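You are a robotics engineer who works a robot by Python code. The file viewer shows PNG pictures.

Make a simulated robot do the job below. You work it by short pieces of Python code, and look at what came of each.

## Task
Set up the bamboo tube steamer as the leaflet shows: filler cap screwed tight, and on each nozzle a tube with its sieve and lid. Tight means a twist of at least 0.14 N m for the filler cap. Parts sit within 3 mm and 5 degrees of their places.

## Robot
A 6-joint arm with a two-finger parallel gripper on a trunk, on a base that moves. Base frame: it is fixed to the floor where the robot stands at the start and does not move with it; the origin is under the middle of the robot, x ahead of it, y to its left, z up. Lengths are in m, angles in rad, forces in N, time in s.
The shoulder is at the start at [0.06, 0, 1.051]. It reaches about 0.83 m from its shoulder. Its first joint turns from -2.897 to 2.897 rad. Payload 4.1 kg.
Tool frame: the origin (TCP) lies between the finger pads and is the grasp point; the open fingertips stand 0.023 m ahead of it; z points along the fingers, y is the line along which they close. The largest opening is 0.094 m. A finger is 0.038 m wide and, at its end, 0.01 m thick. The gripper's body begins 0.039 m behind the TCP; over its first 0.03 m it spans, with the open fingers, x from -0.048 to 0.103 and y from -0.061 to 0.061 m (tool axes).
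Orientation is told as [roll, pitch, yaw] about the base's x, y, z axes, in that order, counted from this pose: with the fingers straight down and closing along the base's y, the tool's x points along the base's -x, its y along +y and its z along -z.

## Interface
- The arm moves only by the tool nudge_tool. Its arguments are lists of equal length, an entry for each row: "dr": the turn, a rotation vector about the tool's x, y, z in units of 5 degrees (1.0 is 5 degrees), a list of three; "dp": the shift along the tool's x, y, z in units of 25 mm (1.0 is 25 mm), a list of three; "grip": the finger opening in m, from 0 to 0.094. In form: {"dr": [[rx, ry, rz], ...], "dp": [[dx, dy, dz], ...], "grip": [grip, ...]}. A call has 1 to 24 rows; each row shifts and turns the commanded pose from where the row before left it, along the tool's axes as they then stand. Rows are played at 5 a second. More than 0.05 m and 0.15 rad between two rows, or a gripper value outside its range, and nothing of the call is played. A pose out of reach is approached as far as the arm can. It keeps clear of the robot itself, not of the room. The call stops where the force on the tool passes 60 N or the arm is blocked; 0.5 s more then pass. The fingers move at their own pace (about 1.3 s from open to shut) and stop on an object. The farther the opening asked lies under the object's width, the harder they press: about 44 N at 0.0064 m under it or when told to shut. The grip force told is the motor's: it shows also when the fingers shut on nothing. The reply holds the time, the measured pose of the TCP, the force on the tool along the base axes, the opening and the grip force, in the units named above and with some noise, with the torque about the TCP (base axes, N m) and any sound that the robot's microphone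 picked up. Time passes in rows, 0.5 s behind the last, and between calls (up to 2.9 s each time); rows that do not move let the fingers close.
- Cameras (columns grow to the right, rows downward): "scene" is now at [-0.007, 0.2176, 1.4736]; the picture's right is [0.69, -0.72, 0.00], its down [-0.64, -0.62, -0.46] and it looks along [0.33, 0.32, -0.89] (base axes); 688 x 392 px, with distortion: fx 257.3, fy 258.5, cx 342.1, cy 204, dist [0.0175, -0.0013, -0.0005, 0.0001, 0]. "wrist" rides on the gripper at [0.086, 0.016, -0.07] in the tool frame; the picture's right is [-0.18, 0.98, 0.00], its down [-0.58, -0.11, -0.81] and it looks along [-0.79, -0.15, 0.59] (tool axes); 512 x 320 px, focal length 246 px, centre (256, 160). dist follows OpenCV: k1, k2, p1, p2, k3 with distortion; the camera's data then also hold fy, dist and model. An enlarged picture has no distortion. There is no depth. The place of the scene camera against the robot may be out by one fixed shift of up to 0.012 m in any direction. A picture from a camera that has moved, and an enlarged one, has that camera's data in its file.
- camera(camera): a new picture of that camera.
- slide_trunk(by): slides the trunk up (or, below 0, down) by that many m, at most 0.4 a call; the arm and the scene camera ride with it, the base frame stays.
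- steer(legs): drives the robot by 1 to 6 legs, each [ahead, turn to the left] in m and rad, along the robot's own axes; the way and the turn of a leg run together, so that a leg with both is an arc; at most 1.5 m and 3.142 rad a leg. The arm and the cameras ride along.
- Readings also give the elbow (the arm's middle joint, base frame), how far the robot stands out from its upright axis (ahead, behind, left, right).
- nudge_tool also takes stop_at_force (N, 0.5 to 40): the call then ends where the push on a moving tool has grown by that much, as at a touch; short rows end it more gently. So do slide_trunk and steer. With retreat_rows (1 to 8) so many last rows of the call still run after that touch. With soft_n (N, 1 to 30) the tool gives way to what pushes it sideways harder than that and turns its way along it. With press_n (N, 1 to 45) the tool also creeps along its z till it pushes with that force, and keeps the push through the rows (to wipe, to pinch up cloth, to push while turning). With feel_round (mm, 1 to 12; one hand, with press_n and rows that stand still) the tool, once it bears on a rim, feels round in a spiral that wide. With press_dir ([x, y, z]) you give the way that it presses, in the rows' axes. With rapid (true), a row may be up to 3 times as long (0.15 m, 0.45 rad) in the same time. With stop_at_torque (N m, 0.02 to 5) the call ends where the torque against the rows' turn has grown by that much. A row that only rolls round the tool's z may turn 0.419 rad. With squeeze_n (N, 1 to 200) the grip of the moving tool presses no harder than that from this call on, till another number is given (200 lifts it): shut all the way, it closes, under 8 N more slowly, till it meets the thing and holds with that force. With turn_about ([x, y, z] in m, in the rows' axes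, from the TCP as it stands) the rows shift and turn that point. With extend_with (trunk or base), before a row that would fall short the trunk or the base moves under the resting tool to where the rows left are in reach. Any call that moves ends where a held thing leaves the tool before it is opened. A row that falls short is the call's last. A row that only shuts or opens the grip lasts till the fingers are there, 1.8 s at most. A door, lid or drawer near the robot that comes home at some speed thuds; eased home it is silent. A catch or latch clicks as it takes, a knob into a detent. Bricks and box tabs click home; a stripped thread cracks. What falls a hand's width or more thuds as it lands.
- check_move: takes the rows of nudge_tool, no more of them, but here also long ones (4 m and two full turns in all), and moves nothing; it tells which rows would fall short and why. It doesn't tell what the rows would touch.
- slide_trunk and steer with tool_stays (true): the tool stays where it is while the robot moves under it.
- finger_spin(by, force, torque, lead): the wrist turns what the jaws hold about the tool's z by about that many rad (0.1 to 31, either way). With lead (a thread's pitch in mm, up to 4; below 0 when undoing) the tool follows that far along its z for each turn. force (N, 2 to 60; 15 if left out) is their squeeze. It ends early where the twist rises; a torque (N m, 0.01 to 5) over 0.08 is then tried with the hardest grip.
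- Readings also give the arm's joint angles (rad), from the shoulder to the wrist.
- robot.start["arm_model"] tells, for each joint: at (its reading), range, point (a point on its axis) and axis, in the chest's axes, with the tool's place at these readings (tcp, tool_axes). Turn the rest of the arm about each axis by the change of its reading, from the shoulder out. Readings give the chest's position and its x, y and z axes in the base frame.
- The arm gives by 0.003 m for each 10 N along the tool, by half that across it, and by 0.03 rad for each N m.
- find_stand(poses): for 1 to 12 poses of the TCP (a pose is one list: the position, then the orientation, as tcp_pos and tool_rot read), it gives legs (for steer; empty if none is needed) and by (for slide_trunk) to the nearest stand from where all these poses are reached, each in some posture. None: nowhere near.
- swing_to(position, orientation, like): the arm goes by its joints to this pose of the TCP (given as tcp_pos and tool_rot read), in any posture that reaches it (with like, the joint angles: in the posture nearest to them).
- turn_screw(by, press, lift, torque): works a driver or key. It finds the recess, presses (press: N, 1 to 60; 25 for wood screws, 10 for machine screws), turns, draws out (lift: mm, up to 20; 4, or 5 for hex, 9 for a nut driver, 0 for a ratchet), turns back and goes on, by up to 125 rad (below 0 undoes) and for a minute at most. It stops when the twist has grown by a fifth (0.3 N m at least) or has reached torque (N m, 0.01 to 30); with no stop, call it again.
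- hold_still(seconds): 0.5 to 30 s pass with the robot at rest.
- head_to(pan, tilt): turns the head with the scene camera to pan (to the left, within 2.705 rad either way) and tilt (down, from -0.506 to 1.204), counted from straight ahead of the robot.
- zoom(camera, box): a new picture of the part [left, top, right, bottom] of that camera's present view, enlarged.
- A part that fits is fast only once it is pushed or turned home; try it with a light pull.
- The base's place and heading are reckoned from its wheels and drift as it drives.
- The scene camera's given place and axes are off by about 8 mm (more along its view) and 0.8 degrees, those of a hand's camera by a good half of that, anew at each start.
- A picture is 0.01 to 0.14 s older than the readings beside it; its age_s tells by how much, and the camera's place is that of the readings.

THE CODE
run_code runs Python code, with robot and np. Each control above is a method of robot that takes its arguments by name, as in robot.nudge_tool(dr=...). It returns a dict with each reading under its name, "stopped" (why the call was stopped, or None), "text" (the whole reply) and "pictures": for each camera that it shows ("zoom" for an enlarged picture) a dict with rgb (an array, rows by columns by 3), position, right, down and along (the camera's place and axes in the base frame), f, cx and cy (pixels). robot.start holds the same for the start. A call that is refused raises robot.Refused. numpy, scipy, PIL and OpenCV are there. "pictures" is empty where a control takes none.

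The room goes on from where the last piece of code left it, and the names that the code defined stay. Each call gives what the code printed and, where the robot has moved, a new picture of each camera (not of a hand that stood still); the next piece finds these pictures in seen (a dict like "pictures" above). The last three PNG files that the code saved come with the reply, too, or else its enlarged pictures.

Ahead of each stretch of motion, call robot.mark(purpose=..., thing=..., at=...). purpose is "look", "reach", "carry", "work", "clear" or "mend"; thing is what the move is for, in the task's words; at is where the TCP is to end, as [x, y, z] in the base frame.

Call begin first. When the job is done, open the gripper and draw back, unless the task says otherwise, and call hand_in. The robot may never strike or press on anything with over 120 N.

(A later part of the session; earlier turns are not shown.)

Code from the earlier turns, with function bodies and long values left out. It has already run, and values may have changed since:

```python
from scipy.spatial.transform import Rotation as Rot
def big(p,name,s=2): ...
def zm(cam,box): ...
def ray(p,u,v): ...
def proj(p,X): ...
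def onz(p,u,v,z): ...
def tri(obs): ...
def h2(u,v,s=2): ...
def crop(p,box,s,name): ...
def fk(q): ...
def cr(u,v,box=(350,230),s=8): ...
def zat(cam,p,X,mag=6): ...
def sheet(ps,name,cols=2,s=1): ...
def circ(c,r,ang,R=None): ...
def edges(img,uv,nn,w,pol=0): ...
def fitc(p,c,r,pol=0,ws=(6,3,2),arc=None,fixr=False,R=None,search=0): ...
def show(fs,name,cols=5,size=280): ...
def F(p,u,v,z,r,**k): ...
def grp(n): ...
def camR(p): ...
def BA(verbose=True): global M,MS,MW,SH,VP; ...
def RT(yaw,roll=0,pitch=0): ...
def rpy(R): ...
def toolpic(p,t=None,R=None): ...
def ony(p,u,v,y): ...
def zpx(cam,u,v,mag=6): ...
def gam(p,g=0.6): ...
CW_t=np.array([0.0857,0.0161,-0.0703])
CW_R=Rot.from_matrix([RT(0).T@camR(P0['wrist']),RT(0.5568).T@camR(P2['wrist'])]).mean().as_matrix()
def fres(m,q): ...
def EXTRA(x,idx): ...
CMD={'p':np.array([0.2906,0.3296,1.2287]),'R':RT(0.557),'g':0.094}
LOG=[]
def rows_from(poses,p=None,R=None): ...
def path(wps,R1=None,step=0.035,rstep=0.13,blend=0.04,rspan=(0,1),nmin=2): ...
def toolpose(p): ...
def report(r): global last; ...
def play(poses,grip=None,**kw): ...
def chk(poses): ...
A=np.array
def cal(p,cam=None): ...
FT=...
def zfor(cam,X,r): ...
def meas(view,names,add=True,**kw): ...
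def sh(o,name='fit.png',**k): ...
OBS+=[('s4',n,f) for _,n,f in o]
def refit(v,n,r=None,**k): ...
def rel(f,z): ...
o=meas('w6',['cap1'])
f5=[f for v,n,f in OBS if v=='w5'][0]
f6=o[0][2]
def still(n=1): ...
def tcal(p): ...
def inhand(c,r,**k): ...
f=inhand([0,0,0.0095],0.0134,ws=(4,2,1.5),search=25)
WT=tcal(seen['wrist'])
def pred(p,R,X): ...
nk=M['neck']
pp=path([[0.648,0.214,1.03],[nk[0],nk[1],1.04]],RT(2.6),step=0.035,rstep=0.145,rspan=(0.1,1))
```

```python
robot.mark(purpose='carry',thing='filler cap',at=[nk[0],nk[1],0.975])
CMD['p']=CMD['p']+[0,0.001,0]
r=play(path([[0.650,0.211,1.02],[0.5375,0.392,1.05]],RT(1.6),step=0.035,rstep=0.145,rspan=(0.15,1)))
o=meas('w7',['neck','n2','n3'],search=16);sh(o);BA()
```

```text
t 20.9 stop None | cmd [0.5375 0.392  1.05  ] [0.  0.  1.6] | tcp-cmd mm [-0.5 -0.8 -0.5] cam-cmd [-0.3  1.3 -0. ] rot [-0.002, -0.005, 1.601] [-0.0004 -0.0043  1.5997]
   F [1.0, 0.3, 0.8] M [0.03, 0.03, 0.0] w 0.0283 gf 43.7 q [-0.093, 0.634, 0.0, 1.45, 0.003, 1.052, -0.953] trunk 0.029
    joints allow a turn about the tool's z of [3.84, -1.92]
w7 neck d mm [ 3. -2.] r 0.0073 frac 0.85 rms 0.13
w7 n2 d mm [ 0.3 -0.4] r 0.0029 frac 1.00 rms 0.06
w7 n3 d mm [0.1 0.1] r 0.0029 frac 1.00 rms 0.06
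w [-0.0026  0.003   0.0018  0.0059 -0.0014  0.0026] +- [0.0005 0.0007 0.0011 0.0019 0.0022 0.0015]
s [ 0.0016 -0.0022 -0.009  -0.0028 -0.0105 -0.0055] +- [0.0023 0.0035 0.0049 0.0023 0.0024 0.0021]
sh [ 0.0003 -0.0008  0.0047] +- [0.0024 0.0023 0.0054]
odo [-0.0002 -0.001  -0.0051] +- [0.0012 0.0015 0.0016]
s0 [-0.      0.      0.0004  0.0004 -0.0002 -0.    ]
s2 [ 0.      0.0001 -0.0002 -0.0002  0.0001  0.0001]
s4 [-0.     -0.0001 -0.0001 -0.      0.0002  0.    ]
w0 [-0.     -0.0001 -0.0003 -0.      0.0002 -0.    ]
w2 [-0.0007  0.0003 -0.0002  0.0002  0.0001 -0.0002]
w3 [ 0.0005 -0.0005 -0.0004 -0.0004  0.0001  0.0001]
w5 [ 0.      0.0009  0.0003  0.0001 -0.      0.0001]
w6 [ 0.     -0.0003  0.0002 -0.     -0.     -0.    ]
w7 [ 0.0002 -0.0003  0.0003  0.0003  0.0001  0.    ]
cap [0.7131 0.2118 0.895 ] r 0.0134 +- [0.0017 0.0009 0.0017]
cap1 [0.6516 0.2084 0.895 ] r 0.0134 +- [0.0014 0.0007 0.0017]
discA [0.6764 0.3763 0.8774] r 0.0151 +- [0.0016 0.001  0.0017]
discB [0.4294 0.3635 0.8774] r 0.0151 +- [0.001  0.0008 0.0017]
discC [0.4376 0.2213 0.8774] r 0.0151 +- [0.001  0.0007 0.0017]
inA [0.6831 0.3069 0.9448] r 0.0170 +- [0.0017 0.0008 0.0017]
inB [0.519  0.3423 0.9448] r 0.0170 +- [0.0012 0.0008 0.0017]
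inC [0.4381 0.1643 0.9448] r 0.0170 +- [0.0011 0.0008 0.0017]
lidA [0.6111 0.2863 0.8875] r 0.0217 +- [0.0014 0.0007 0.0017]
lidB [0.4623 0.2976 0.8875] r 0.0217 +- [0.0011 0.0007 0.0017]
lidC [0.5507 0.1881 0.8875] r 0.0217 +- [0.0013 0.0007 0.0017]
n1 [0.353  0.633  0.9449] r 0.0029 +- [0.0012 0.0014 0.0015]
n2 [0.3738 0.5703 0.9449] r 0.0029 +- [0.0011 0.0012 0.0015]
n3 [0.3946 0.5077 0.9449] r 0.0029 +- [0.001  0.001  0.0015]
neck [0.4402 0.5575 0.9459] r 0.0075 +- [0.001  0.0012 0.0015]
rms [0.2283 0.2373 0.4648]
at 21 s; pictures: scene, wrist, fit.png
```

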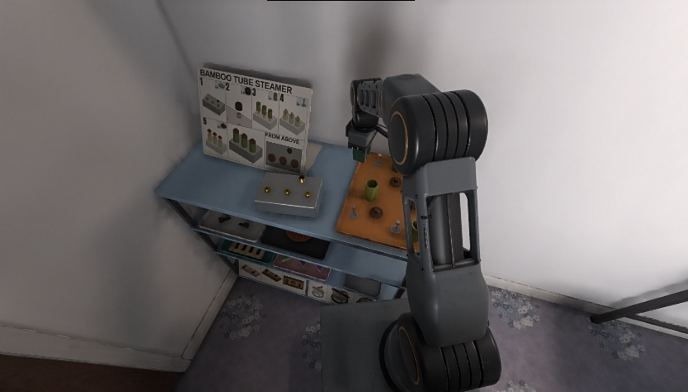

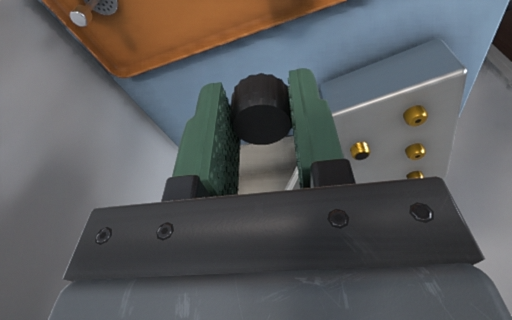

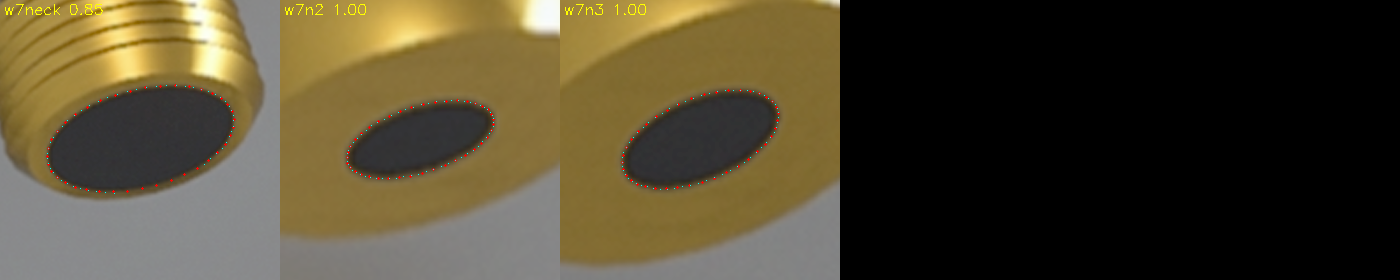

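```python
nk=M['neck']
r=play(path([[nk[0],nk[1],1.024]],RT(2.6),step=0.03,rstep=0.14))
o=meas('w8',['neck','n3'],search=16);BA()
f=inhand([0,0,0.0095],0.0134,ws=(4,2,1.5),search=25);sh(o+[('h','cap',f)])
S8=zat('scene',cal(seen['scene'],'scene'),nk+[0,0,0.02]);big(S8,'s8.png')
```

```text
t 23.4 stop None | cmd [0.4402 0.5575 1.024 ] [0.  0.  2.6] | tcp-cmd mm [-2.3 -1.3  0.1] cam-cmd [-0.1 -0.2  0.2] rot [-0.002, -0.003, 2.601] [-0.0004 -0.0043  2.5993]
   F [-1.2, 0.2, 0.0] M [-0.01, -0.02, 0.0] w 0.0283 gf 43.7 q [-0.428, 0.848, 0.0, 1.157, 0.005, 1.134, -1.618] trunk 0.029
    joints allow a turn about the tool's z of [4.538, -1.396]
w8 neck d mm [ 1.9 -0.1] r 0.0074 frac 1.00 rms 0.07
w8 n3 d mm [ 1.8 -0.2] r 0.0030 frac 1.00 rms 0.05
w [-0.0025  0.0028  0.0025  0.0055 -0.0021  0.003 ] +- [0.0005 0.0007 0.001  0.0018 0.0021 0.0014]
s [ 0.0016 -0.0019 -0.0087 -0.0025 -0.0099 -0.0049] +- [0.0023 0.0035 0.0048 0.0022 0.0023 0.002 ]
sh [ 0.0008 -0.0006  0.0045] +- [0.0024 0.0023 0.0053]
odo [-0.0003 -0.0006 -0.0051] +- [0.0012 0.0014 0.0016]
s0 [ 0.      0.      0.0004  0.0003 -0.0001 -0.    ]
s2 [ 0.      0.0001 -0.0002 -0.0002  0.0001  0.0002]
s4 [-0.     -0.0001 -0.0001  0.      0.0002  0.    ]
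w0 [-0.     -0.     -0.0002  0.      0.0002 -0.    ]
w2 [-0.0007  0.0004 -0.0002  0.0002  0.0001 -0.0002]
w3 [ 0.0005 -0.0005 -0.0004 -0.0004  0.0001  0.0001]
w5 [ 0.      0.0009  0.0003  0.0001 -0.      0.0001]
w6 [ 0.     -0.0003  0.0002 -0.     -0.     -0.    ]
w7 [ 0.0006 -0.0005  0.0002  0.0002 -0.     -0.0001]
w8 [-0.0006  0.     -0.      0.      0.0001 -0.    ]
cap [0.7138 0.2118 0.8946] r 0.0134 +- [0.0016 0.0008 0.0017]
cap1 [0.6522 0.2084 0.8946] r 0.0134 +- [0.0013 0.0007 0.0017]
discA [0.6773 0.3764 0.877 ] r 0.0151 +- [0.0015 0.0008 0.0016]
discB [0.4301 0.3637 0.877 ] r 0.0151 +- [0.0008 0.0006 0.0016]
discC [0.4382 0.2216 0.877 ] r 0.0151 +- [0.0009 0.0006 0.0016]
inA [0.6838 0.3069 0.9443] r 0.0170 +- [0.0016 0.0008 0.0016]
inB [0.5197 0.3424 0.9443] r 0.0170 +- [0.0011 0.0006 0.0016]
inC [0.4386 0.1646 0.9443] r 0.0170 +- [0.001  0.0007 0.0016]
lidA [0.6119 0.2863 0.887 ] r 0.0217 +- [0.0012 0.0007 0.0016]
lidB [0.4629 0.2978 0.887 ] r 0.0217 +- [0.0009 0.0006 0.0016]
lidC [0.5513 0.1883 0.887 ] r 0.0217 +- [0.0012 0.0007 0.0016]
n1 [0.3538 0.6333 0.9445] r 0.0029 +- [0.0009 0.001  0.0013]
n2 [0.3746 0.5706 0.9445] r 0.0029 +- [0.0008 0.0008 0.0013]
n3 [0.3954 0.508  0.9445] r 0.0029 +- [0.0007 0.0007 0.0013]
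neck [0.441  0.5577 0.9454] r 0.0075 +- [0.0007 0.0008 0.0013]
rms [0.2304 0.2373 0.4717]
in hand [0.37 0.1  9.86] frac 0.89 rms 0.23
at 23 s; pictures: scene, wrist, fit.png, s8.png
```

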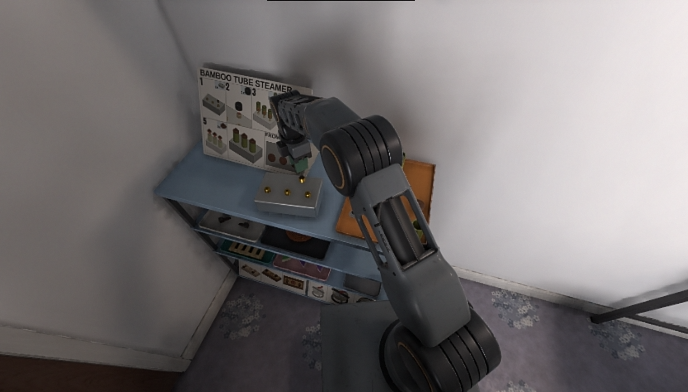

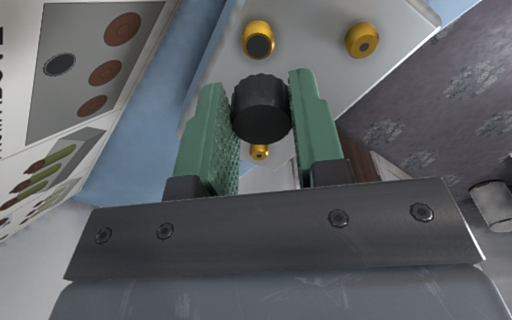

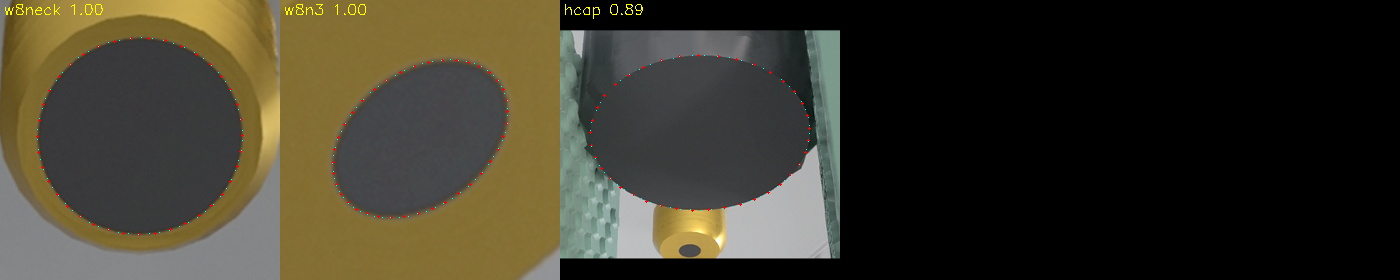

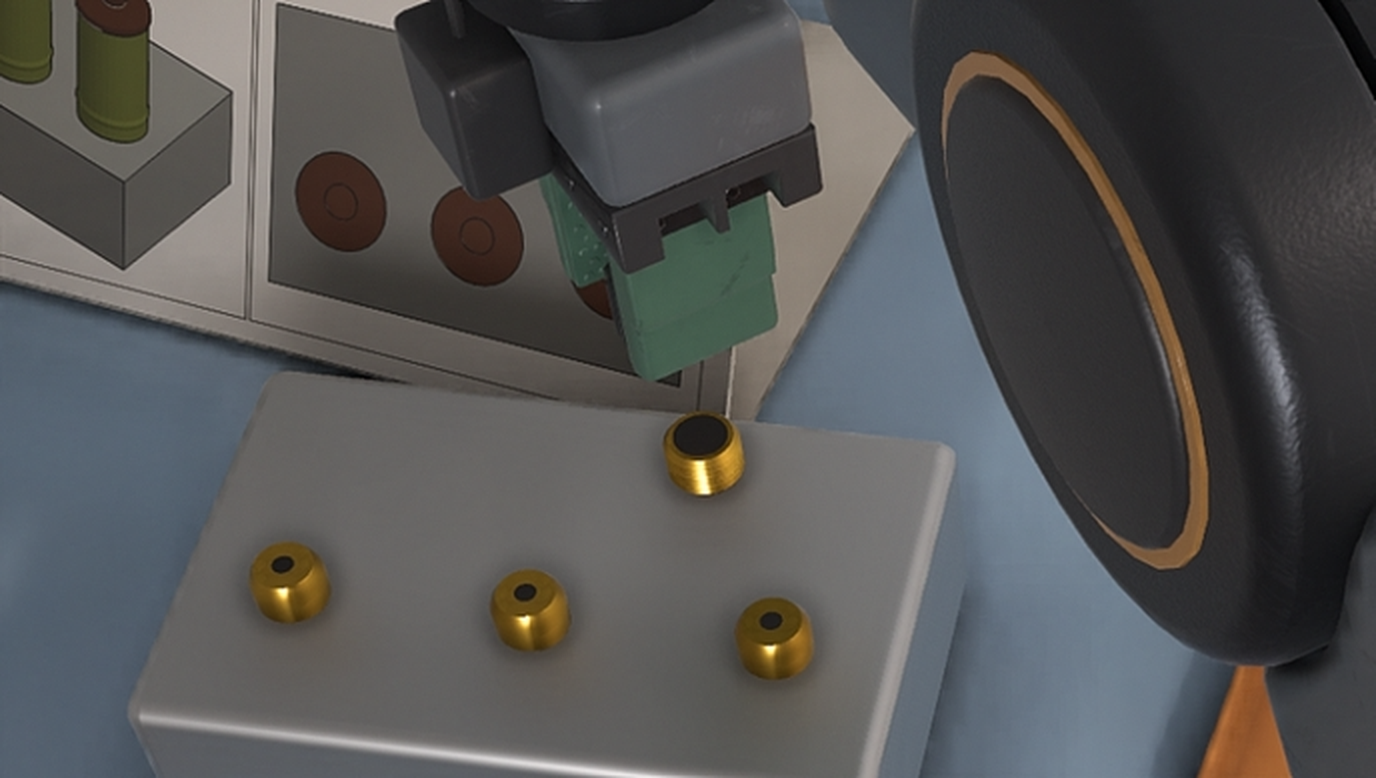

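```python
def viewtcp(v):
    o,Rc=VP[v];Rm=CW_R@Rot.from_rotvec(MW[3:]).as_matrix();R=Rc@Rm.T;return o-R@(CW_t+CW_R@MW[:3]),R
def znow(): return (2*CMD['p'][2]+LOG[-1][2][2]+LOG[-1][3][2])/4
def loc(names,**k):
    o=meas('wx',names,add=False,**k);z=znow();P=[]
    for _,n,f in o:
        if f['frac']>0.55: P.append(M[n]-rel(f,M[n][2]-z));print('   tcp from',n,P[-1])
    return np.mean(P,0),LOG[-1][4],o
def goto(target,Rt,here,Rh,**k):
    """move by the difference between where the tool is seen to be and the target"""
    g=k.pop('grip',None);st=k.pop('step',0.015)
    CMD['p']=A(here,float);CMD['R']=Rh
    return play(path([target],Rt,step=st),g,**k)
p8,R8=viewtcp('w8');print(p8)
HC=A([0.0004,0.0001,0]);nk=M['neck']
tgt=A([nk[0],nk[1],0.980])-RT(2.6)@HC
r=goto(tgt,RT(2.6),p8,R8)
p,R,o=loc(['n3'],search=20);print('err mm',(p-tgt)*1e3)
S9=zat('scene',cal(seen['scene'],'scene'),nk+[0,0,0.02]);W9=zm('wrist',[180,50,340,150]);sheet([S9,W9],'s9.png',2,1.2)
```

```text
[0.4394 0.5573 1.0242]
t 24.7 stop None | cmd [0.4407 0.558  0.98  ] [0.  0.  2.6] | tcp-cmd mm [ 0.1 -0.   0.9] cam-cmd [-1.   2.5 -0.8] rot [0.001, 0.003, 2.6] [0.0019 0.0046 2.601 ]
   F [0.5, -0.3, 0.7] M [-0.04, 0.01, 0.0] w 0.0283 gf 44.2 q [-0.429, 0.923, 0.0, 1.159, -0.005, 1.061, -1.611] trunk 0.029
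    joints allow a turn about the tool's z of [4.538, -1.396]
wx n3 d mm [-0.6  0.9] r 0.0029 frac 1.00 rms 0.07
   tcp from n3 [0.4412 0.5596 0.98  ]
err mm [0.4586 1.544  0.0193]
at 25 s; pictures: scene, wrist, s9.png
```

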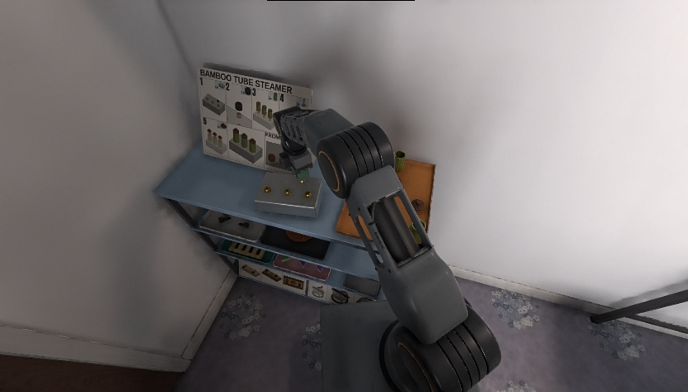

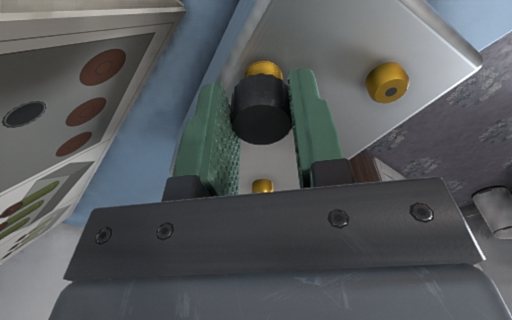

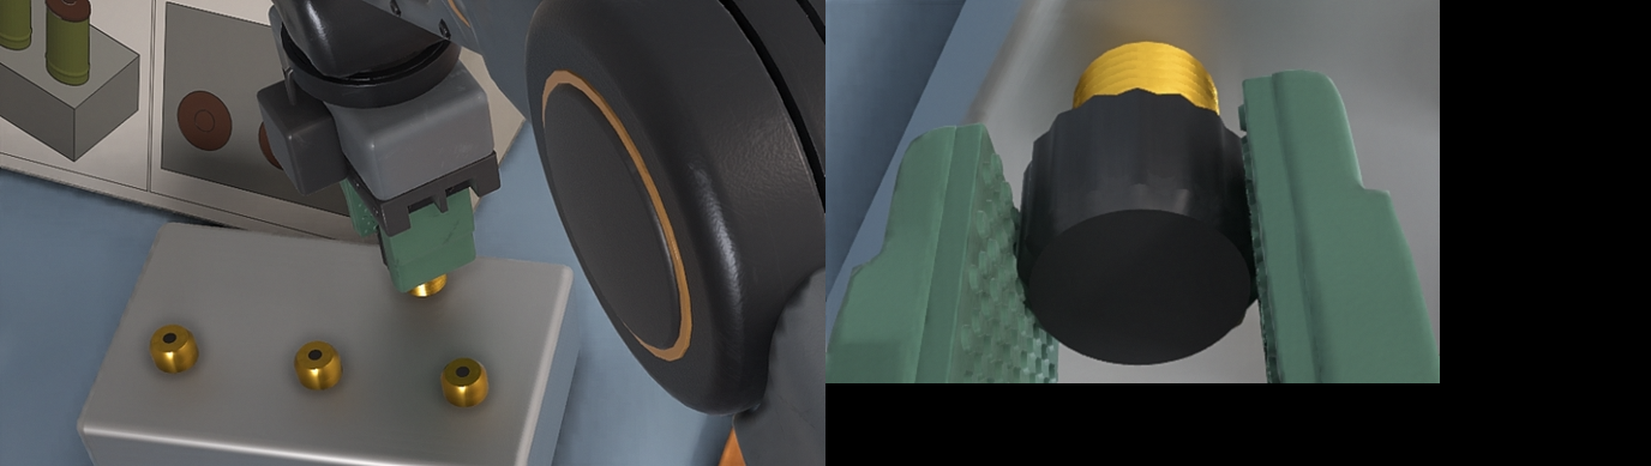

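```python
CMD['p']=p.copy()
t2=tgt+[0.0001,0.0003,0]
r=play([(A([t2[0],t2[1],z]),CMD['R']) for z in np.r_[0.9785,np.arange(0.976,0.9595,-0.002)]],stop_at_force=4)
p,R,o=loc(['n3'],search=20);print('err mm',(p-tgt)*1e3)
S9=zat('scene',cal(seen['scene'],'scene'),nk+[0,0,0.02]);W9=zm('wrist',[180,50,340,150]);sheet([S9,W9],'s9.png',2,1.2)
```

```text
t 26.6 stop stopped in row 7: the force on the tool changed by as much as was asked; the commanded pose now lies on the row's line, as far along as the tool got | cmd [0.4406 0.5568 0.9683] [0.001 0.003 2.6  ] | tcp-cmd mm [0. 0. 0.] cam-cmd [1.3 1.5 0. ] rot [0.001, 0.003, 2.6] [0.0025 0.0041 2.5993]
   F [0.6, -0.4, 0.7] M [0.02, 0.02, 0.01] w 0.0283 gf 43.6 q [-0.429, 0.935, 0.0, 1.173, -0.003, 1.035, -1.613] trunk 0.03
    joints allow a turn about the tool's z of [4.538, -1.396]
    stopped in row 7 the force on the tool changed by as much as was asked; the commanded pose now lies on the row's line, as far along as the tool got
wx n3 d mm [1.5 0.5] r 0.0029 frac 1.00 rms 0.07
   tcp from n3 [0.4403 0.5579 0.9683]
err mm [ -0.3721  -0.1781 -11.6975]
at 27 s; pictures: scene, wrist, s9.png
```

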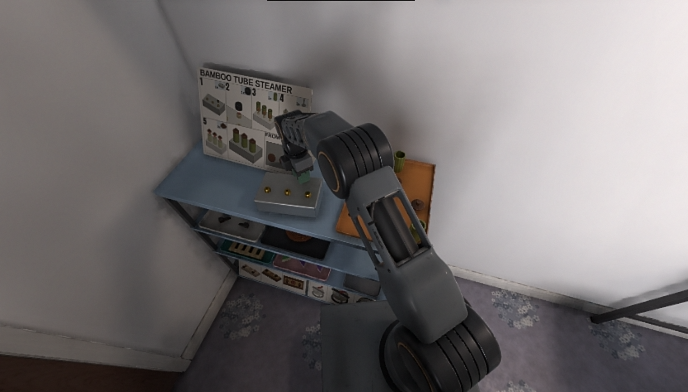

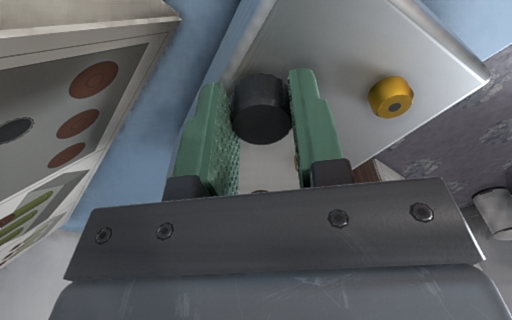

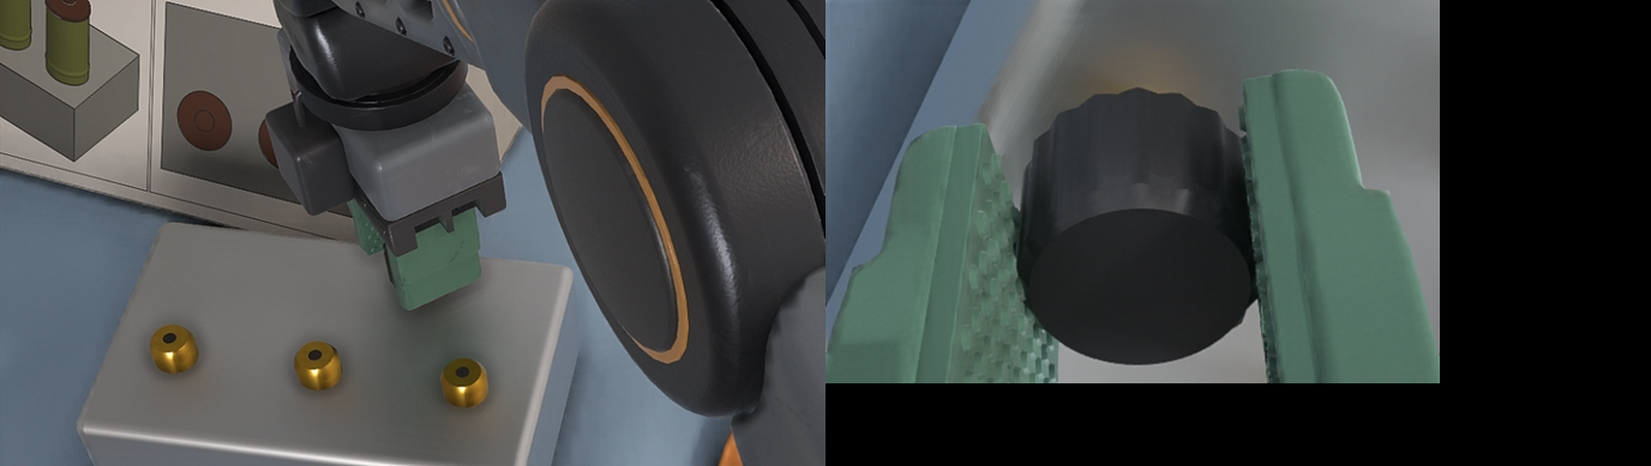

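```python
robot.mark(purpose='work',thing='filler cap',at=[nk[0],nk[1],0.965])
def spin(total,per,grip=0.0,**kw):
    n=int(np.ceil(abs(total)/per-1e-9));a=total/n/np.radians(5)
    r=robot.nudge_tool(dr=[[0,0,a]]*n,dp=[[0,0,0]]*n,grip=[grip]*n,**kw)
    CMD['p']=A(r['tcp_pos']);CMD['R']=RT(r['tool_rot'][2]);CMD['g']=grip;report(r);return r
r=spin(3.6,0.15,press_n=5,stop_at_torque=0.09)
```

```text
t 31.9 stop None | cmd [0.4399 0.5558 0.9672] [ 0.     0.    -0.992] | tcp-cmd mm [0. 0. 0.] cam-cmd [0.1 1.9 1. ] rot [0.001, -0.001, -0.992] [-0.0014 -0.0005 -0.9911]
   F [0.8, -0.3, 6.3] M [-0.07, 0.05, 0.0] w 0.0283 gf 43.9 q [-0.428, 0.939, 0.0, 1.171, 0.0, 1.033, 1.976] trunk 0.03
    joints allow a turn about the tool's z of [0.873, -4.887]
at 32 s; pictures: scene, wrist
```

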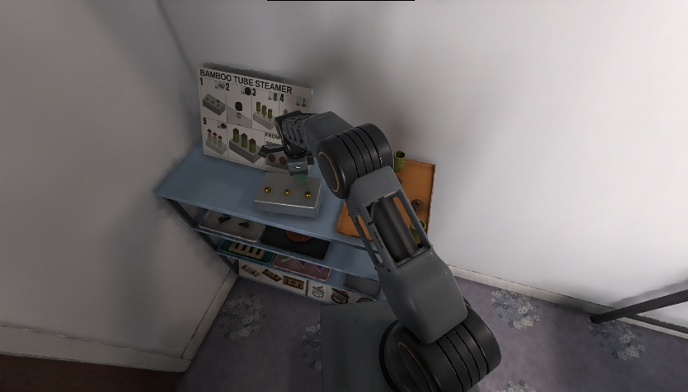

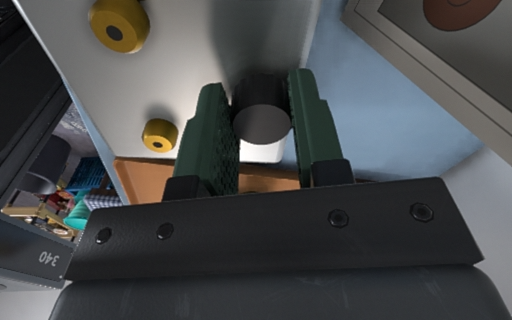

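```python
def scheck(names=('n1','n2','n3')):
    out=[]
    for n in names:
        f0=[f for v,m,f in OBS if v=='s4' and m==n][0];r_,k=FT[grp(n)]
        z=zfor('scene',M[n],r_)
        for key in('position','right','down','along'): z[key]=f0['p'][key]
        f=fitc(z,f0['c'],f0['r'],**k);out.append(('s',n,f));print('  scene shift',n,np.round((f['c']-f0['c'])[:2]*1e3,2),'frac %.2f'%f['frac'])
    return out
o=scheck()+meas('w9',['n2','n3'],search=25)
f=inhand([0,0,0.0095],0.0134,ws=(4,2,1.5),search=25);sh(o+[('h','cap',f)],cols=6,size=220);BA();print(viewtcp('w9')[0])
r=spin(0.8,0.1,press_n=5,stop_at_torque=0.12)
```

```text
scene shift n1 [0.06 0.01] frac 1.00
  scene shift n2 [-0.03  0.02] frac 1.00
  scene shift n3 [-0.13  0.03] frac 1.00
w9 n2 d mm [-1.  -0.5] r 0.0030 frac 1.00 rms 0.06
w9 n3 d mm [-0.9 -0.6] r 0.0030 frac 1.00 rms 0.05
in hand [0.39 0.09 9.88] frac 0.95 rms 0.25
w [-0.0024  0.0028  0.0026  0.0052 -0.0018  0.0028] +- [0.0004 0.0007 0.0009 0.0017 0.0019 0.0013]
s [ 0.0017 -0.0017 -0.0087 -0.0023 -0.01   -0.0052] +- [0.0023 0.0035 0.0048 0.0021 0.0022 0.0019]
sh [ 0.0009 -0.0005  0.0044] +- [0.0023 0.0023 0.0053]
odo [-0.0004 -0.0006 -0.0051] +- [0.0012 0.0014 0.0015]
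s0 [ 0.      0.      0.0004  0.0003 -0.0001 -0.    ]
s2 [ 0.      0.0001 -0.0002 -0.0002  0.0001  0.0001]
s4 [-0.     -0.0001 -0.0001  0.      0.0002  0.    ]
w0 [-0.     -0.     -0.0003  0.      0.0003 -0.    ]
w2 [-0.0008  0.0003 -0.0002  0.0001  0.0001 -0.0002]
w3 [ 0.0005 -0.0005 -0.0004 -0.0004  0.0001  0.0001]
w5 [ 0.      0.0009  0.0003  0.0001 -0.      0.0001]
w6 [ 0.     -0.0002  0.0002 -0.     -0.     -0.    ]
w7 [ 0.0005 -0.0005  0.0002  0.0002 -0.      0.    ]
w8 [-0.0008  0.      0.0001  0.      0.0001 -0.    ]
w9 [ 0.0005  0.0001 -0.0001 -0.0001 -0.0001 -0.    ]
cap [0.7137 0.212  0.8946] r 0.0134 +- [0.0016 0.0008 0.0016]
cap1 [0.6521 0.2085 0.8946] r 0.0134 +- [0.0013 0.0006 0.0016]
discA [0.6772 0.3765 0.877 ] r 0.0151 +- [0.0013 0.0007 0.0015]
discB [0.43   0.3638 0.877 ] r 0.0151 +- [0.0008 0.0006 0.0015]
discC [0.4382 0.2216 0.877 ] r 0.0151 +- [0.0008 0.0006 0.0015]
inA [0.6837 0.3071 0.9444] r 0.0170 +- [0.0015 0.0007 0.0015]
inB [0.5196 0.3425 0.9444] r 0.0170 +- [0.001  0.0006 0.0015]
inC [0.4385 0.1647 0.9444] r 0.0170 +- [0.0009 0.0007 0.0015]
lidA [0.6118 0.2865 0.887 ] r 0.0217 +- [0.0011 0.0006 0.0015]
lidB [0.4628 0.2979 0.887 ] r 0.0217 +- [0.0008 0.0006 0.0015]
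lidC [0.5512 0.1884 0.887 ] r 0.0217 +- [0.0011 0.0007 0.0015]
n1 [0.3536 0.6331 0.9447] r 0.0029 +- [0.0007 0.0007 0.0011]
n2 [0.3744 0.5704 0.9447] r 0.0029 +- [0.0006 0.0006 0.0011]
n3 [0.3951 0.5079 0.9447] r 0.0029 +- [0.0006 0.0005 0.0011]
neck [0.4407 0.5576 0.9457] r 0.0075 +- [0.0006 0.0006 0.0011]
rms [0.2285 0.2321 0.4728]
[0.4405 0.5578 0.9681]
t 34.0 stop None | cmd [0.44   0.5559 0.9669] [ 0.     0.    -1.794] | tcp-cmd mm [0. 0. 0.] cam-cmd [ 1.   2.7 -0.1] rot [-0.001, -0.004, -1.794] [-0.0002 -0.0028 -1.7939]
   F [-0.2, -0.3, 4.1] M [0.0, 0.02, 0.04] w 0.0283 gf 43.6 q [-0.428, 0.941, 0.0, 1.169, 0.0, 1.035, 2.779] trunk 0.03
    joints allow a turn about the tool's z of [0.175, -5.76]
at 34 s; pictures: scene, wrist, fit.png
```

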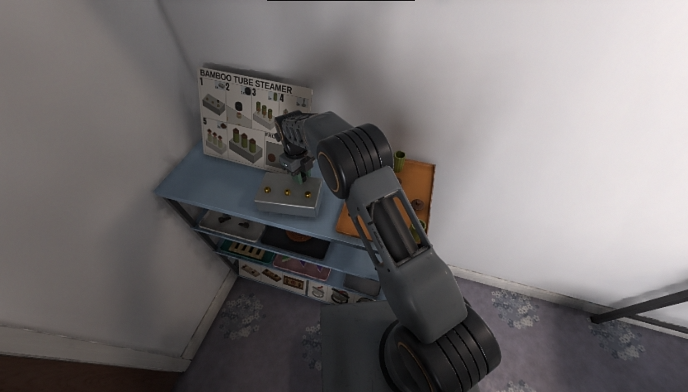

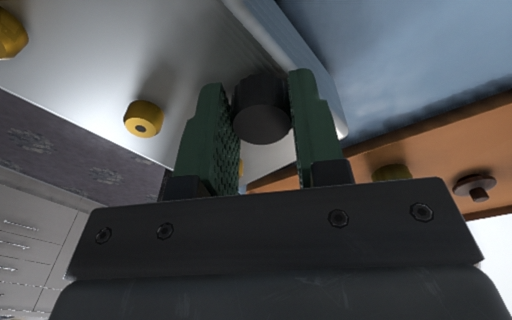

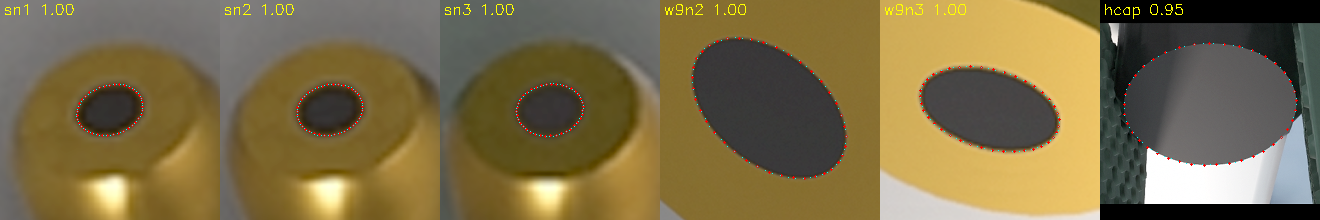

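```python
n=9;a=-np.pi/n/np.radians(5)
r=robot.nudge_tool(dr=[[0,0,0]]+[[0,0,a]]*n+[[0,0,0]],dp=[[0,0,0]]*(n+2),grip=[0.041]*(n+2))
CMD['p']=A(r['tcp_pos']);CMD['R']=RT(r['tool_rot'][2]);CMD['g']=0.041;report(r)
f=inhand([0,0,0.0095],0.0134,ws=(4,2,1.5),search=25);sh([('h','cap',f)],cols=1)
```

```text
t 37.4 stop None | cmd [0.4399 0.5572 0.9645] [0.    0.    1.349] | tcp-cmd mm [0. 0. 0.] cam-cmd [0.4 1.  0.9] rot [-0.002, -0.001, 1.349] [-0.0028 -0.0014  1.3498]
   F [0.0, 0.5, 0.2] M [0.01, 0.01, -0.01] w 0.0407 gf 0.1 q [-0.429, 0.942, 0.0, 1.173, -0.003, 1.026, -0.361] trunk 0.03
    joints allow a turn about the tool's z of [3.316, -2.618]
in hand [1.23 0.23 7.55] frac 0.87 rms 0.32
at 37 s; pictures: scene, wrist, fit.png
```

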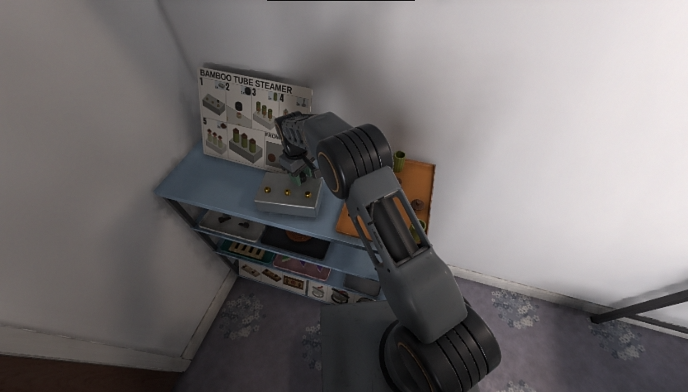

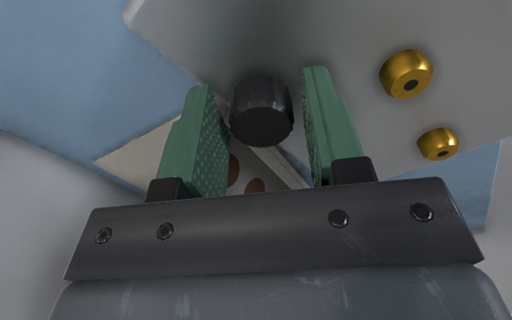

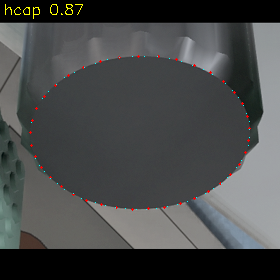

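```python
o=meas('w10',['n1','n2'],search=25)
r=robot.nudge_tool(dr=[[0,0,0]]*2,dp=[[0.0008/0.025,0,0],[0,0,0]],grip=[0,0]);report(r)
r=spin(2.4,0.1,press_n=6,stop_at_torque=0.12)
o=scheck()
```

```text
w10 n1 d mm [-0.9 -0.1] r 0.0030 frac 1.00 rms 0.06
w10 n2 d mm [-0.8 -0.2] r 0.0030 frac 1.00 rms 0.07
t 38.6 stop None | cmd [0.4399 0.5572 0.9645] [0.    0.    1.349] | tcp-cmd mm [-0.5 -0.4 -0.5] cam-cmd [0.4 2.1 1.6] rot [-0.002, -0.001, 1.349] [-0.0048  0.0005  1.3485]
   F [-1.3, -0.1, 0.2] M [0.0, 0.0, 0.02] w 0.0286 gf 44.1 q [-0.428, 0.941, 0.0, 1.175, -0.003, 1.025, -0.365] trunk 0.03
    joints allow a turn about the tool's z of [3.316, -2.618]
t 43.8 stop None | cmd [0.4399 0.5565 0.9635] [ 0.     0.    -1.052] | tcp-cmd mm [0. 0. 0.] cam-cmd [1.  3.2 1.3] rot [-0.003, -0.005, -1.052] [-0.0026 -0.0051 -1.0514]
   F [-0.7, -1.3, 7.3] M [-0.11, 0.09, 0.01] w 0.0286 gf 44.3 q [-0.429, 0.948, 0.0, 1.166, -0.003, 1.033, 2.039] trunk 0.03
    joints allow a turn about the tool's z of [0.873, -5.061]
  scene shift n1 [0.12 0.  ] frac 1.00
  scene shift n2 [0.01 0.02] frac 1.00
  scene shift n3 [-0.08  0.06] frac 1.00
at 44 s; pictures: scene, wrist, 187_zoom.png, 189_zoom.png, 191_zoom.png
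```

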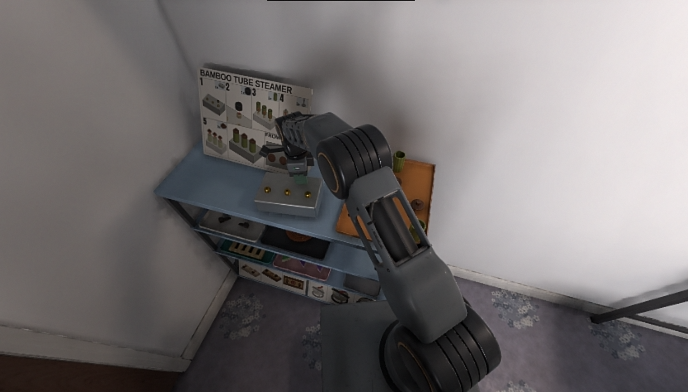

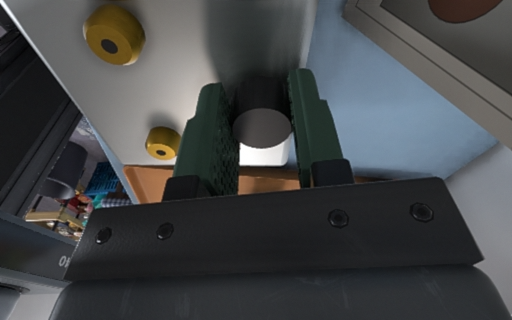

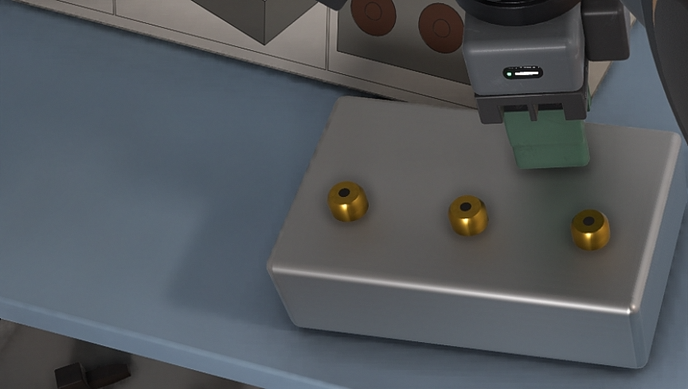

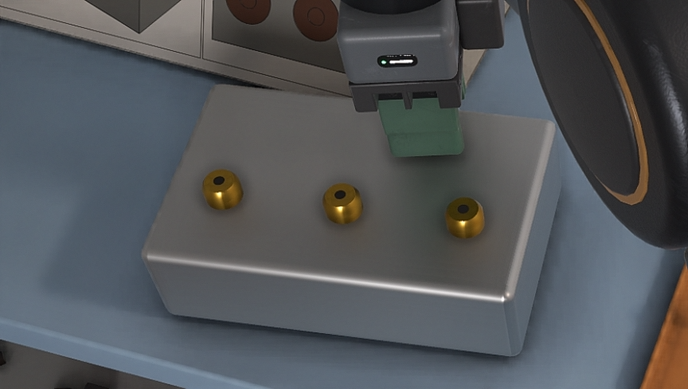

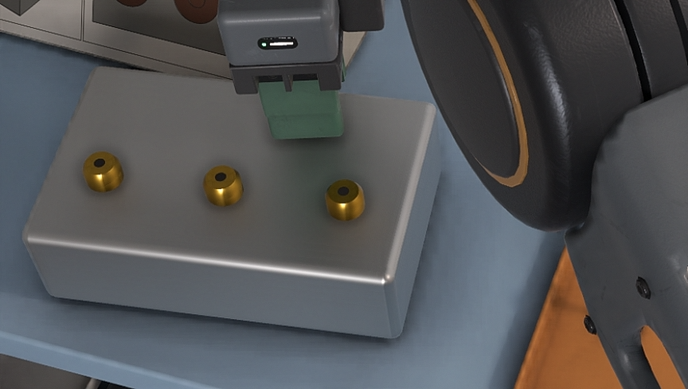

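```python
r=spin(0.8,0.1,press_n=6,stop_at_torque=0.12)
f=inhand([0,0,0.0076],0.0134,ws=(4,2,1.5),search=25);sh([('h','cap',f)],cols=1)
```

```text
t 45.8 stop None | cmd [0.4399 0.5564 0.9632] [ 0.     0.    -1.854] | tcp-cmd mm [0. 0. 0.] cam-cmd [0.7 1.5 0.9] rot [0.0, -0.002, -1.854] [ 0.0012 -0.0027 -1.8545]
   F [-0.5, -1.0, 7.7] M [-0.08, 0.07, 0.01] w 0.0286 gf 44.5 q [-0.428, 0.948, 0.0, 1.169, 0.0, 1.028, 2.838] trunk 0.03
    joints allow a turn about the tool's z of [0.175, -5.76]
in hand [0.44 0.18 7.41] frac 0.88 rms 0.32
at 46 s; pictures: scene, wrist, fit.png
```

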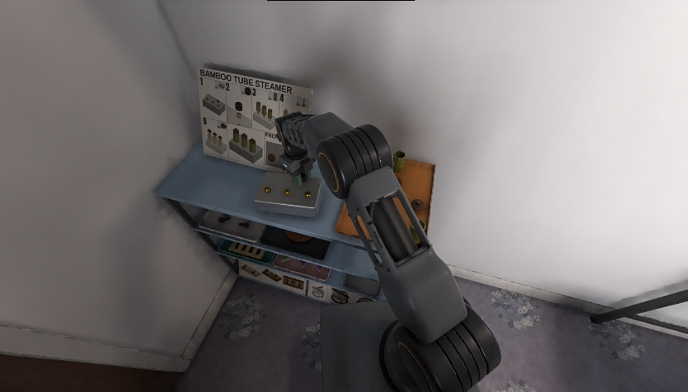

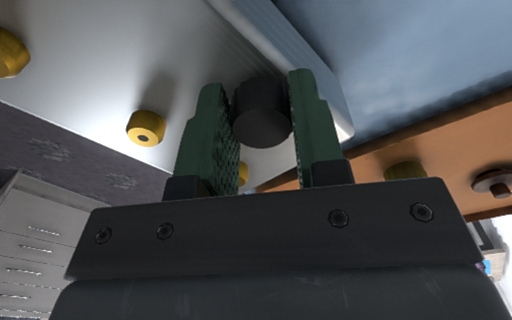

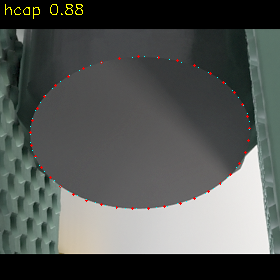

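```python
def regrip(back=np.pi,up=0.002):
    n=int(np.ceil(back/0.36));a=-back/n/np.radians(5)
    r=robot.nudge_tool(dr=[[0,0,0]]+[[0,0,a]]*n+[[0,0,0]]*2,dp=[[0,0,0]]+[[0,0,-up/n/0.025]]*n+[[0,0,0]]*2,grip=[0.041]*(n+2)+[0])
    CMD['p']=A(r['tcp_pos']);CMD['R']=RT(r['tool_rot'][2]);CMD['g']=0;report(r);return r
r=regrip()
if not r['stopped']:
    r=spin(3.12,0.13,press_n=6,stop_at_torque=0.12)
o=scheck();f=inhand([0,0,0.0076],0.0134,ws=(4,2,1.5),search=25);sh(o+[('h','cap',f)],cols=4,size=200)
```

```text
t 49.5 stop None | cmd [0.4396 0.5563 0.961 ] [0.    0.    1.288] | tcp-cmd mm [0. 0. 0.] cam-cmd [0.6 2.2 0.9] rot [-0.003, 0.002, 1.288] [-0.0021  0.0025  1.2873]
   F [0.6, 0.1, 0.5] M [-0.01, 0.0, 0.01] w 0.0288 gf 43.9 q [-0.428, 0.948, 0.0, 1.173, -0.002, 1.023, -0.302] trunk 0.029
    mean force [-0.16, 0.02, 0.02]
    joints allow a turn about the tool's z of [3.316, -2.618]
t 54.8 stop None | cmd [0.4404 0.5559 0.9591] [ 0.     0.    -1.833] | tcp-cmd mm [0. 0. 0.] cam-cmd [0.6 2.6 1.4] rot [-0.003, -0.002, -1.833] [-0.0028 -0.0017 -1.8321]
   F [0.8, -3.2, 5.6] M [0.31, 0.29, 0.03] w 0.0287 gf 43.3 q [-0.428, 0.951, 0.0, 1.171, 0.002, 1.023, 2.815] trunk 0.029
    joints allow a turn about the tool's z of [0.175, -5.76]
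  scene shift n1 [0.02 0.11] frac 1.00
  scene shift n2 [-0.08  0.13] frac 1.00
  scene shift n3 [-1.73 -2.07] frac 0.50
in hand [0.6  0.18 5.22] frac 0.92 rms 0.32
at 55 s; pictures: scene, wrist, fit.png
```

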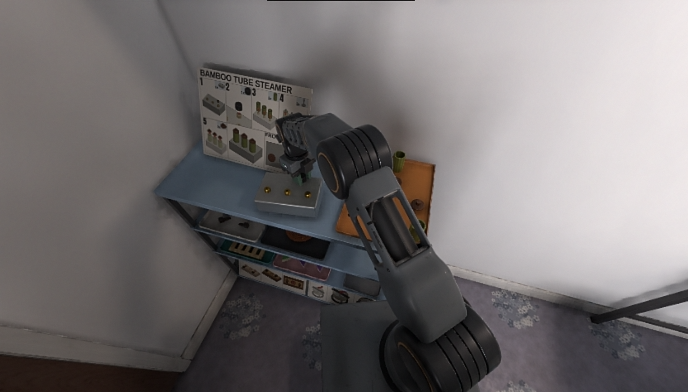

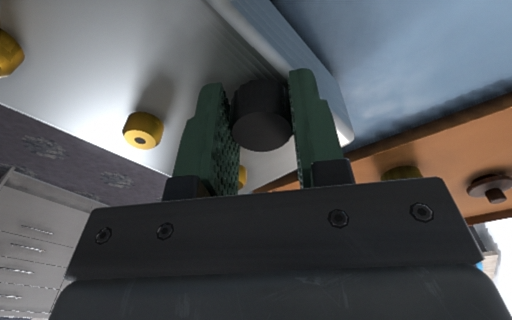

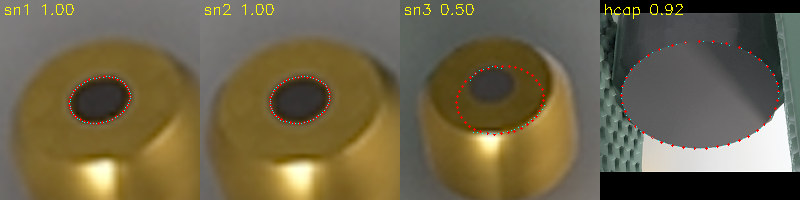

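```python
r=regrip(up=0.0055)
if not r['stopped']:
    r=spin(2.4,0.1,press_n=6,stop_at_torque=0.12)
o=scheck(('n1','n2'));f=inhand([0,0,0.0066],0.0134,ws=(4,2,1.5),search=25);sh(o+[('h','cap',f)],cols=4,size=200)
```

```text
t 58.2 stop None | cmd [0.4408 0.557  0.962 ] [0.    0.    1.307] | tcp-cmd mm [0. 0. 0.] cam-cmd [0.4 0.6 1.2] rot [-0.006, 0.002, 1.307] [-0.0063 -0.0006  1.3043]
   F [0.6, -0.4, 0.3] M [-0.01, -0.04, 0.01] w 0.0283 gf 43.8 q [-0.429, 0.946, 0.0, 1.173, -0.005, 1.021, -0.318] trunk 0.03
    mean force [0.32, 0.0, 0.03]
    joints allow a turn about the tool's z of [3.316, -2.618]
t 63.5 stop None | cmd [0.4407 0.5575 0.9611] [ 0.     0.    -1.089] | tcp-cmd mm [0. 0. 0.] cam-cmd [0.1 1.  0.2] rot [-0.002, -0.006, -1.089] [-0.0023 -0.0038 -1.0886]
   F [2.1, -2.7, 5.9] M [-0.19, 0.34, 0.06] w 0.0285 gf 43.9 q [-0.428, 0.951, 0.0, 1.169, -0.005, 1.028, 2.075] trunk 0.03
    joints allow a turn about the tool's z of [0.873, -5.061]
  scene shift n1 [-0.07  0.14] frac 1.00
  scene shift n2 [-0.16  0.2 ] frac 1.00
in hand [0.9  0.16 6.86] frac 0.90 rms 0.47
at 64 s; pictures: scene, wrist, fit.png
```

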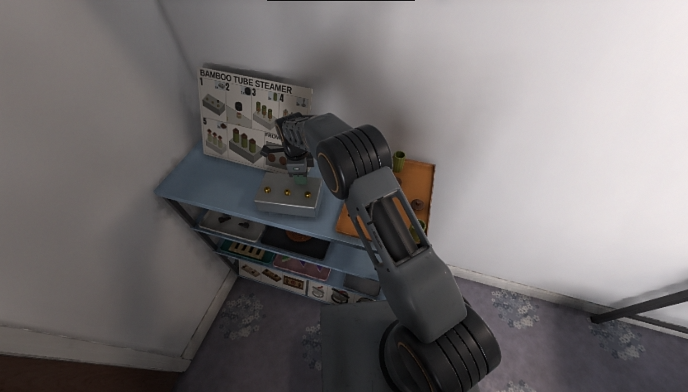

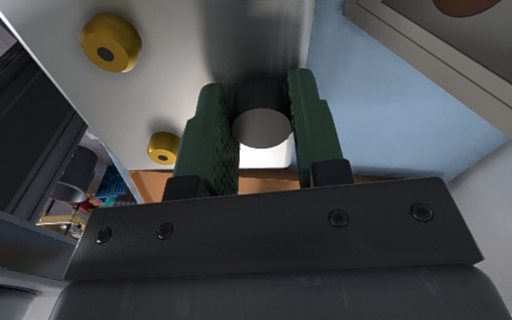

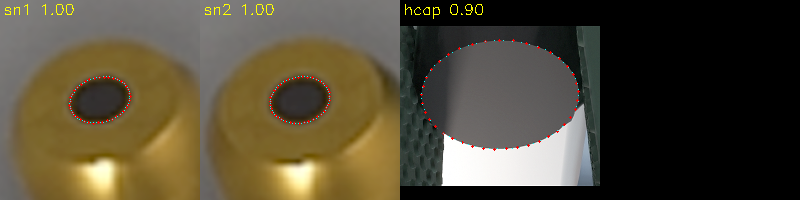

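```python
r=spin(0.8,0.05,press_n=7,stop_at_torque=0.15)
o=scheck(('n1','n2'));f=inhand([0,0,0.0066],0.0134,ws=(4,2,1.5),search=25);sh(o+[('h','cap',f)],cols=4,size=200)
```

```text
t 67.1 stop None | cmd [0.4402 0.5575 0.9608] [ 0.     0.    -1.889] | tcp-cmd mm [0. 0. 0.] cam-cmd [ 0.2 -0.4  0.1] rot [0.0, -0.003, -1.889] [ 0.0008 -0.0023 -1.8885]
   F [-2.4, -4.7, 6.3] M [-0.04, 0.03, 0.01] w 0.0285 gf 44.1 q [-0.428, 0.951, 0.0, 1.169, -0.002, 1.025, 2.873] trunk 0.03
    joints allow a turn about the tool's z of [0.0, -5.76]
  scene shift n1 [0.12 0.18] frac 1.00
  scene shift n2 [0.02 0.25] frac 1.00
in hand [1.02 0.19 6.72] frac 0.86 rms 0.28
at 67 s; pictures: scene, wrist, fit.png
```

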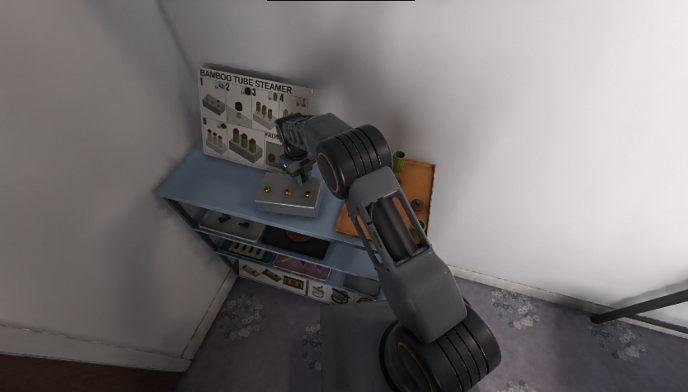

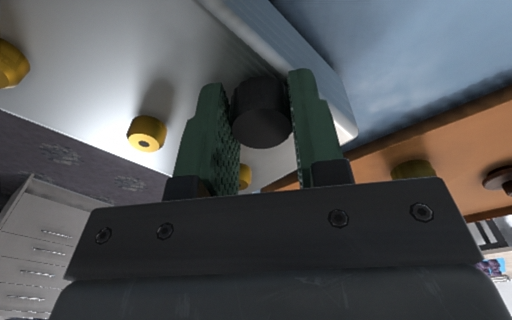

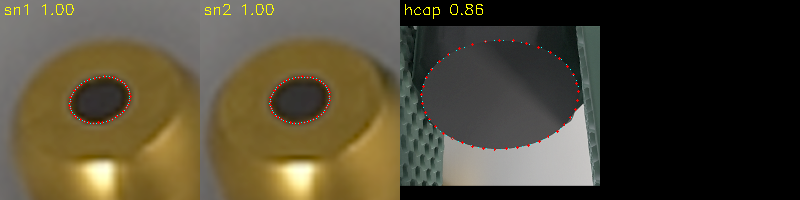

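```python
def captop(fn,X,n):
    p=cal(fn['p'],'wrist');pc,Rc=toolpose(fn['p']);o,d=ray(p,*fn['uv']);capw=pc+Rc@X
    tgt=capw[:2]+(M[n]-M['neck'])[:2];s=(tgt-o[:2])@d[:2]/(d[:2]@d[:2]);Q=o+s*d
    return round(float(capw[2]-Q[2]+M[n][2]),4),round(float(np.linalg.norm(Q[:2]-tgt)),4)
g=lambda v,n:[f for vv,m,f in OBS if vv==v and m==n][0]
print('3.6',captop(g('w9','n2'),A([.39,.09,9.88])/1e3,'n2'),captop(g('w9','n3'),A([.39,.09,9.88])/1e3,'n3'))
print('4.4',captop(g('w10','n2'),A([1.23,.23,7.55])/1e3,'n2'),captop(g('w10','n1'),A([1.23,.23,7.55])/1e3,'n1'))
o=meas('wx',['n2'],add=False,search=25);print('13.9',captop(o[0][2],f['X'],'n2'))
Wa=zm('wrist',[180,50,340,150]);Wb=o[0][2]['p'];Sa=zat('scene',cal(seen['scene'],'scene'),nk)
sheet([gam(Wa),gam(Wb),gam(Sa)],'s9.png',2)
```

```text
3.6 (0.9577, 0.0005) (0.9578, 0.0004)
4.4 (0.9576, 0.0002) (0.9576, 0.0001)
wx n2 d mm [1.  0.6] r 0.0029 frac 1.00 rms 0.06
13.9 (0.9547, 0.0002)
at 67 s; pictures: s9.png
```

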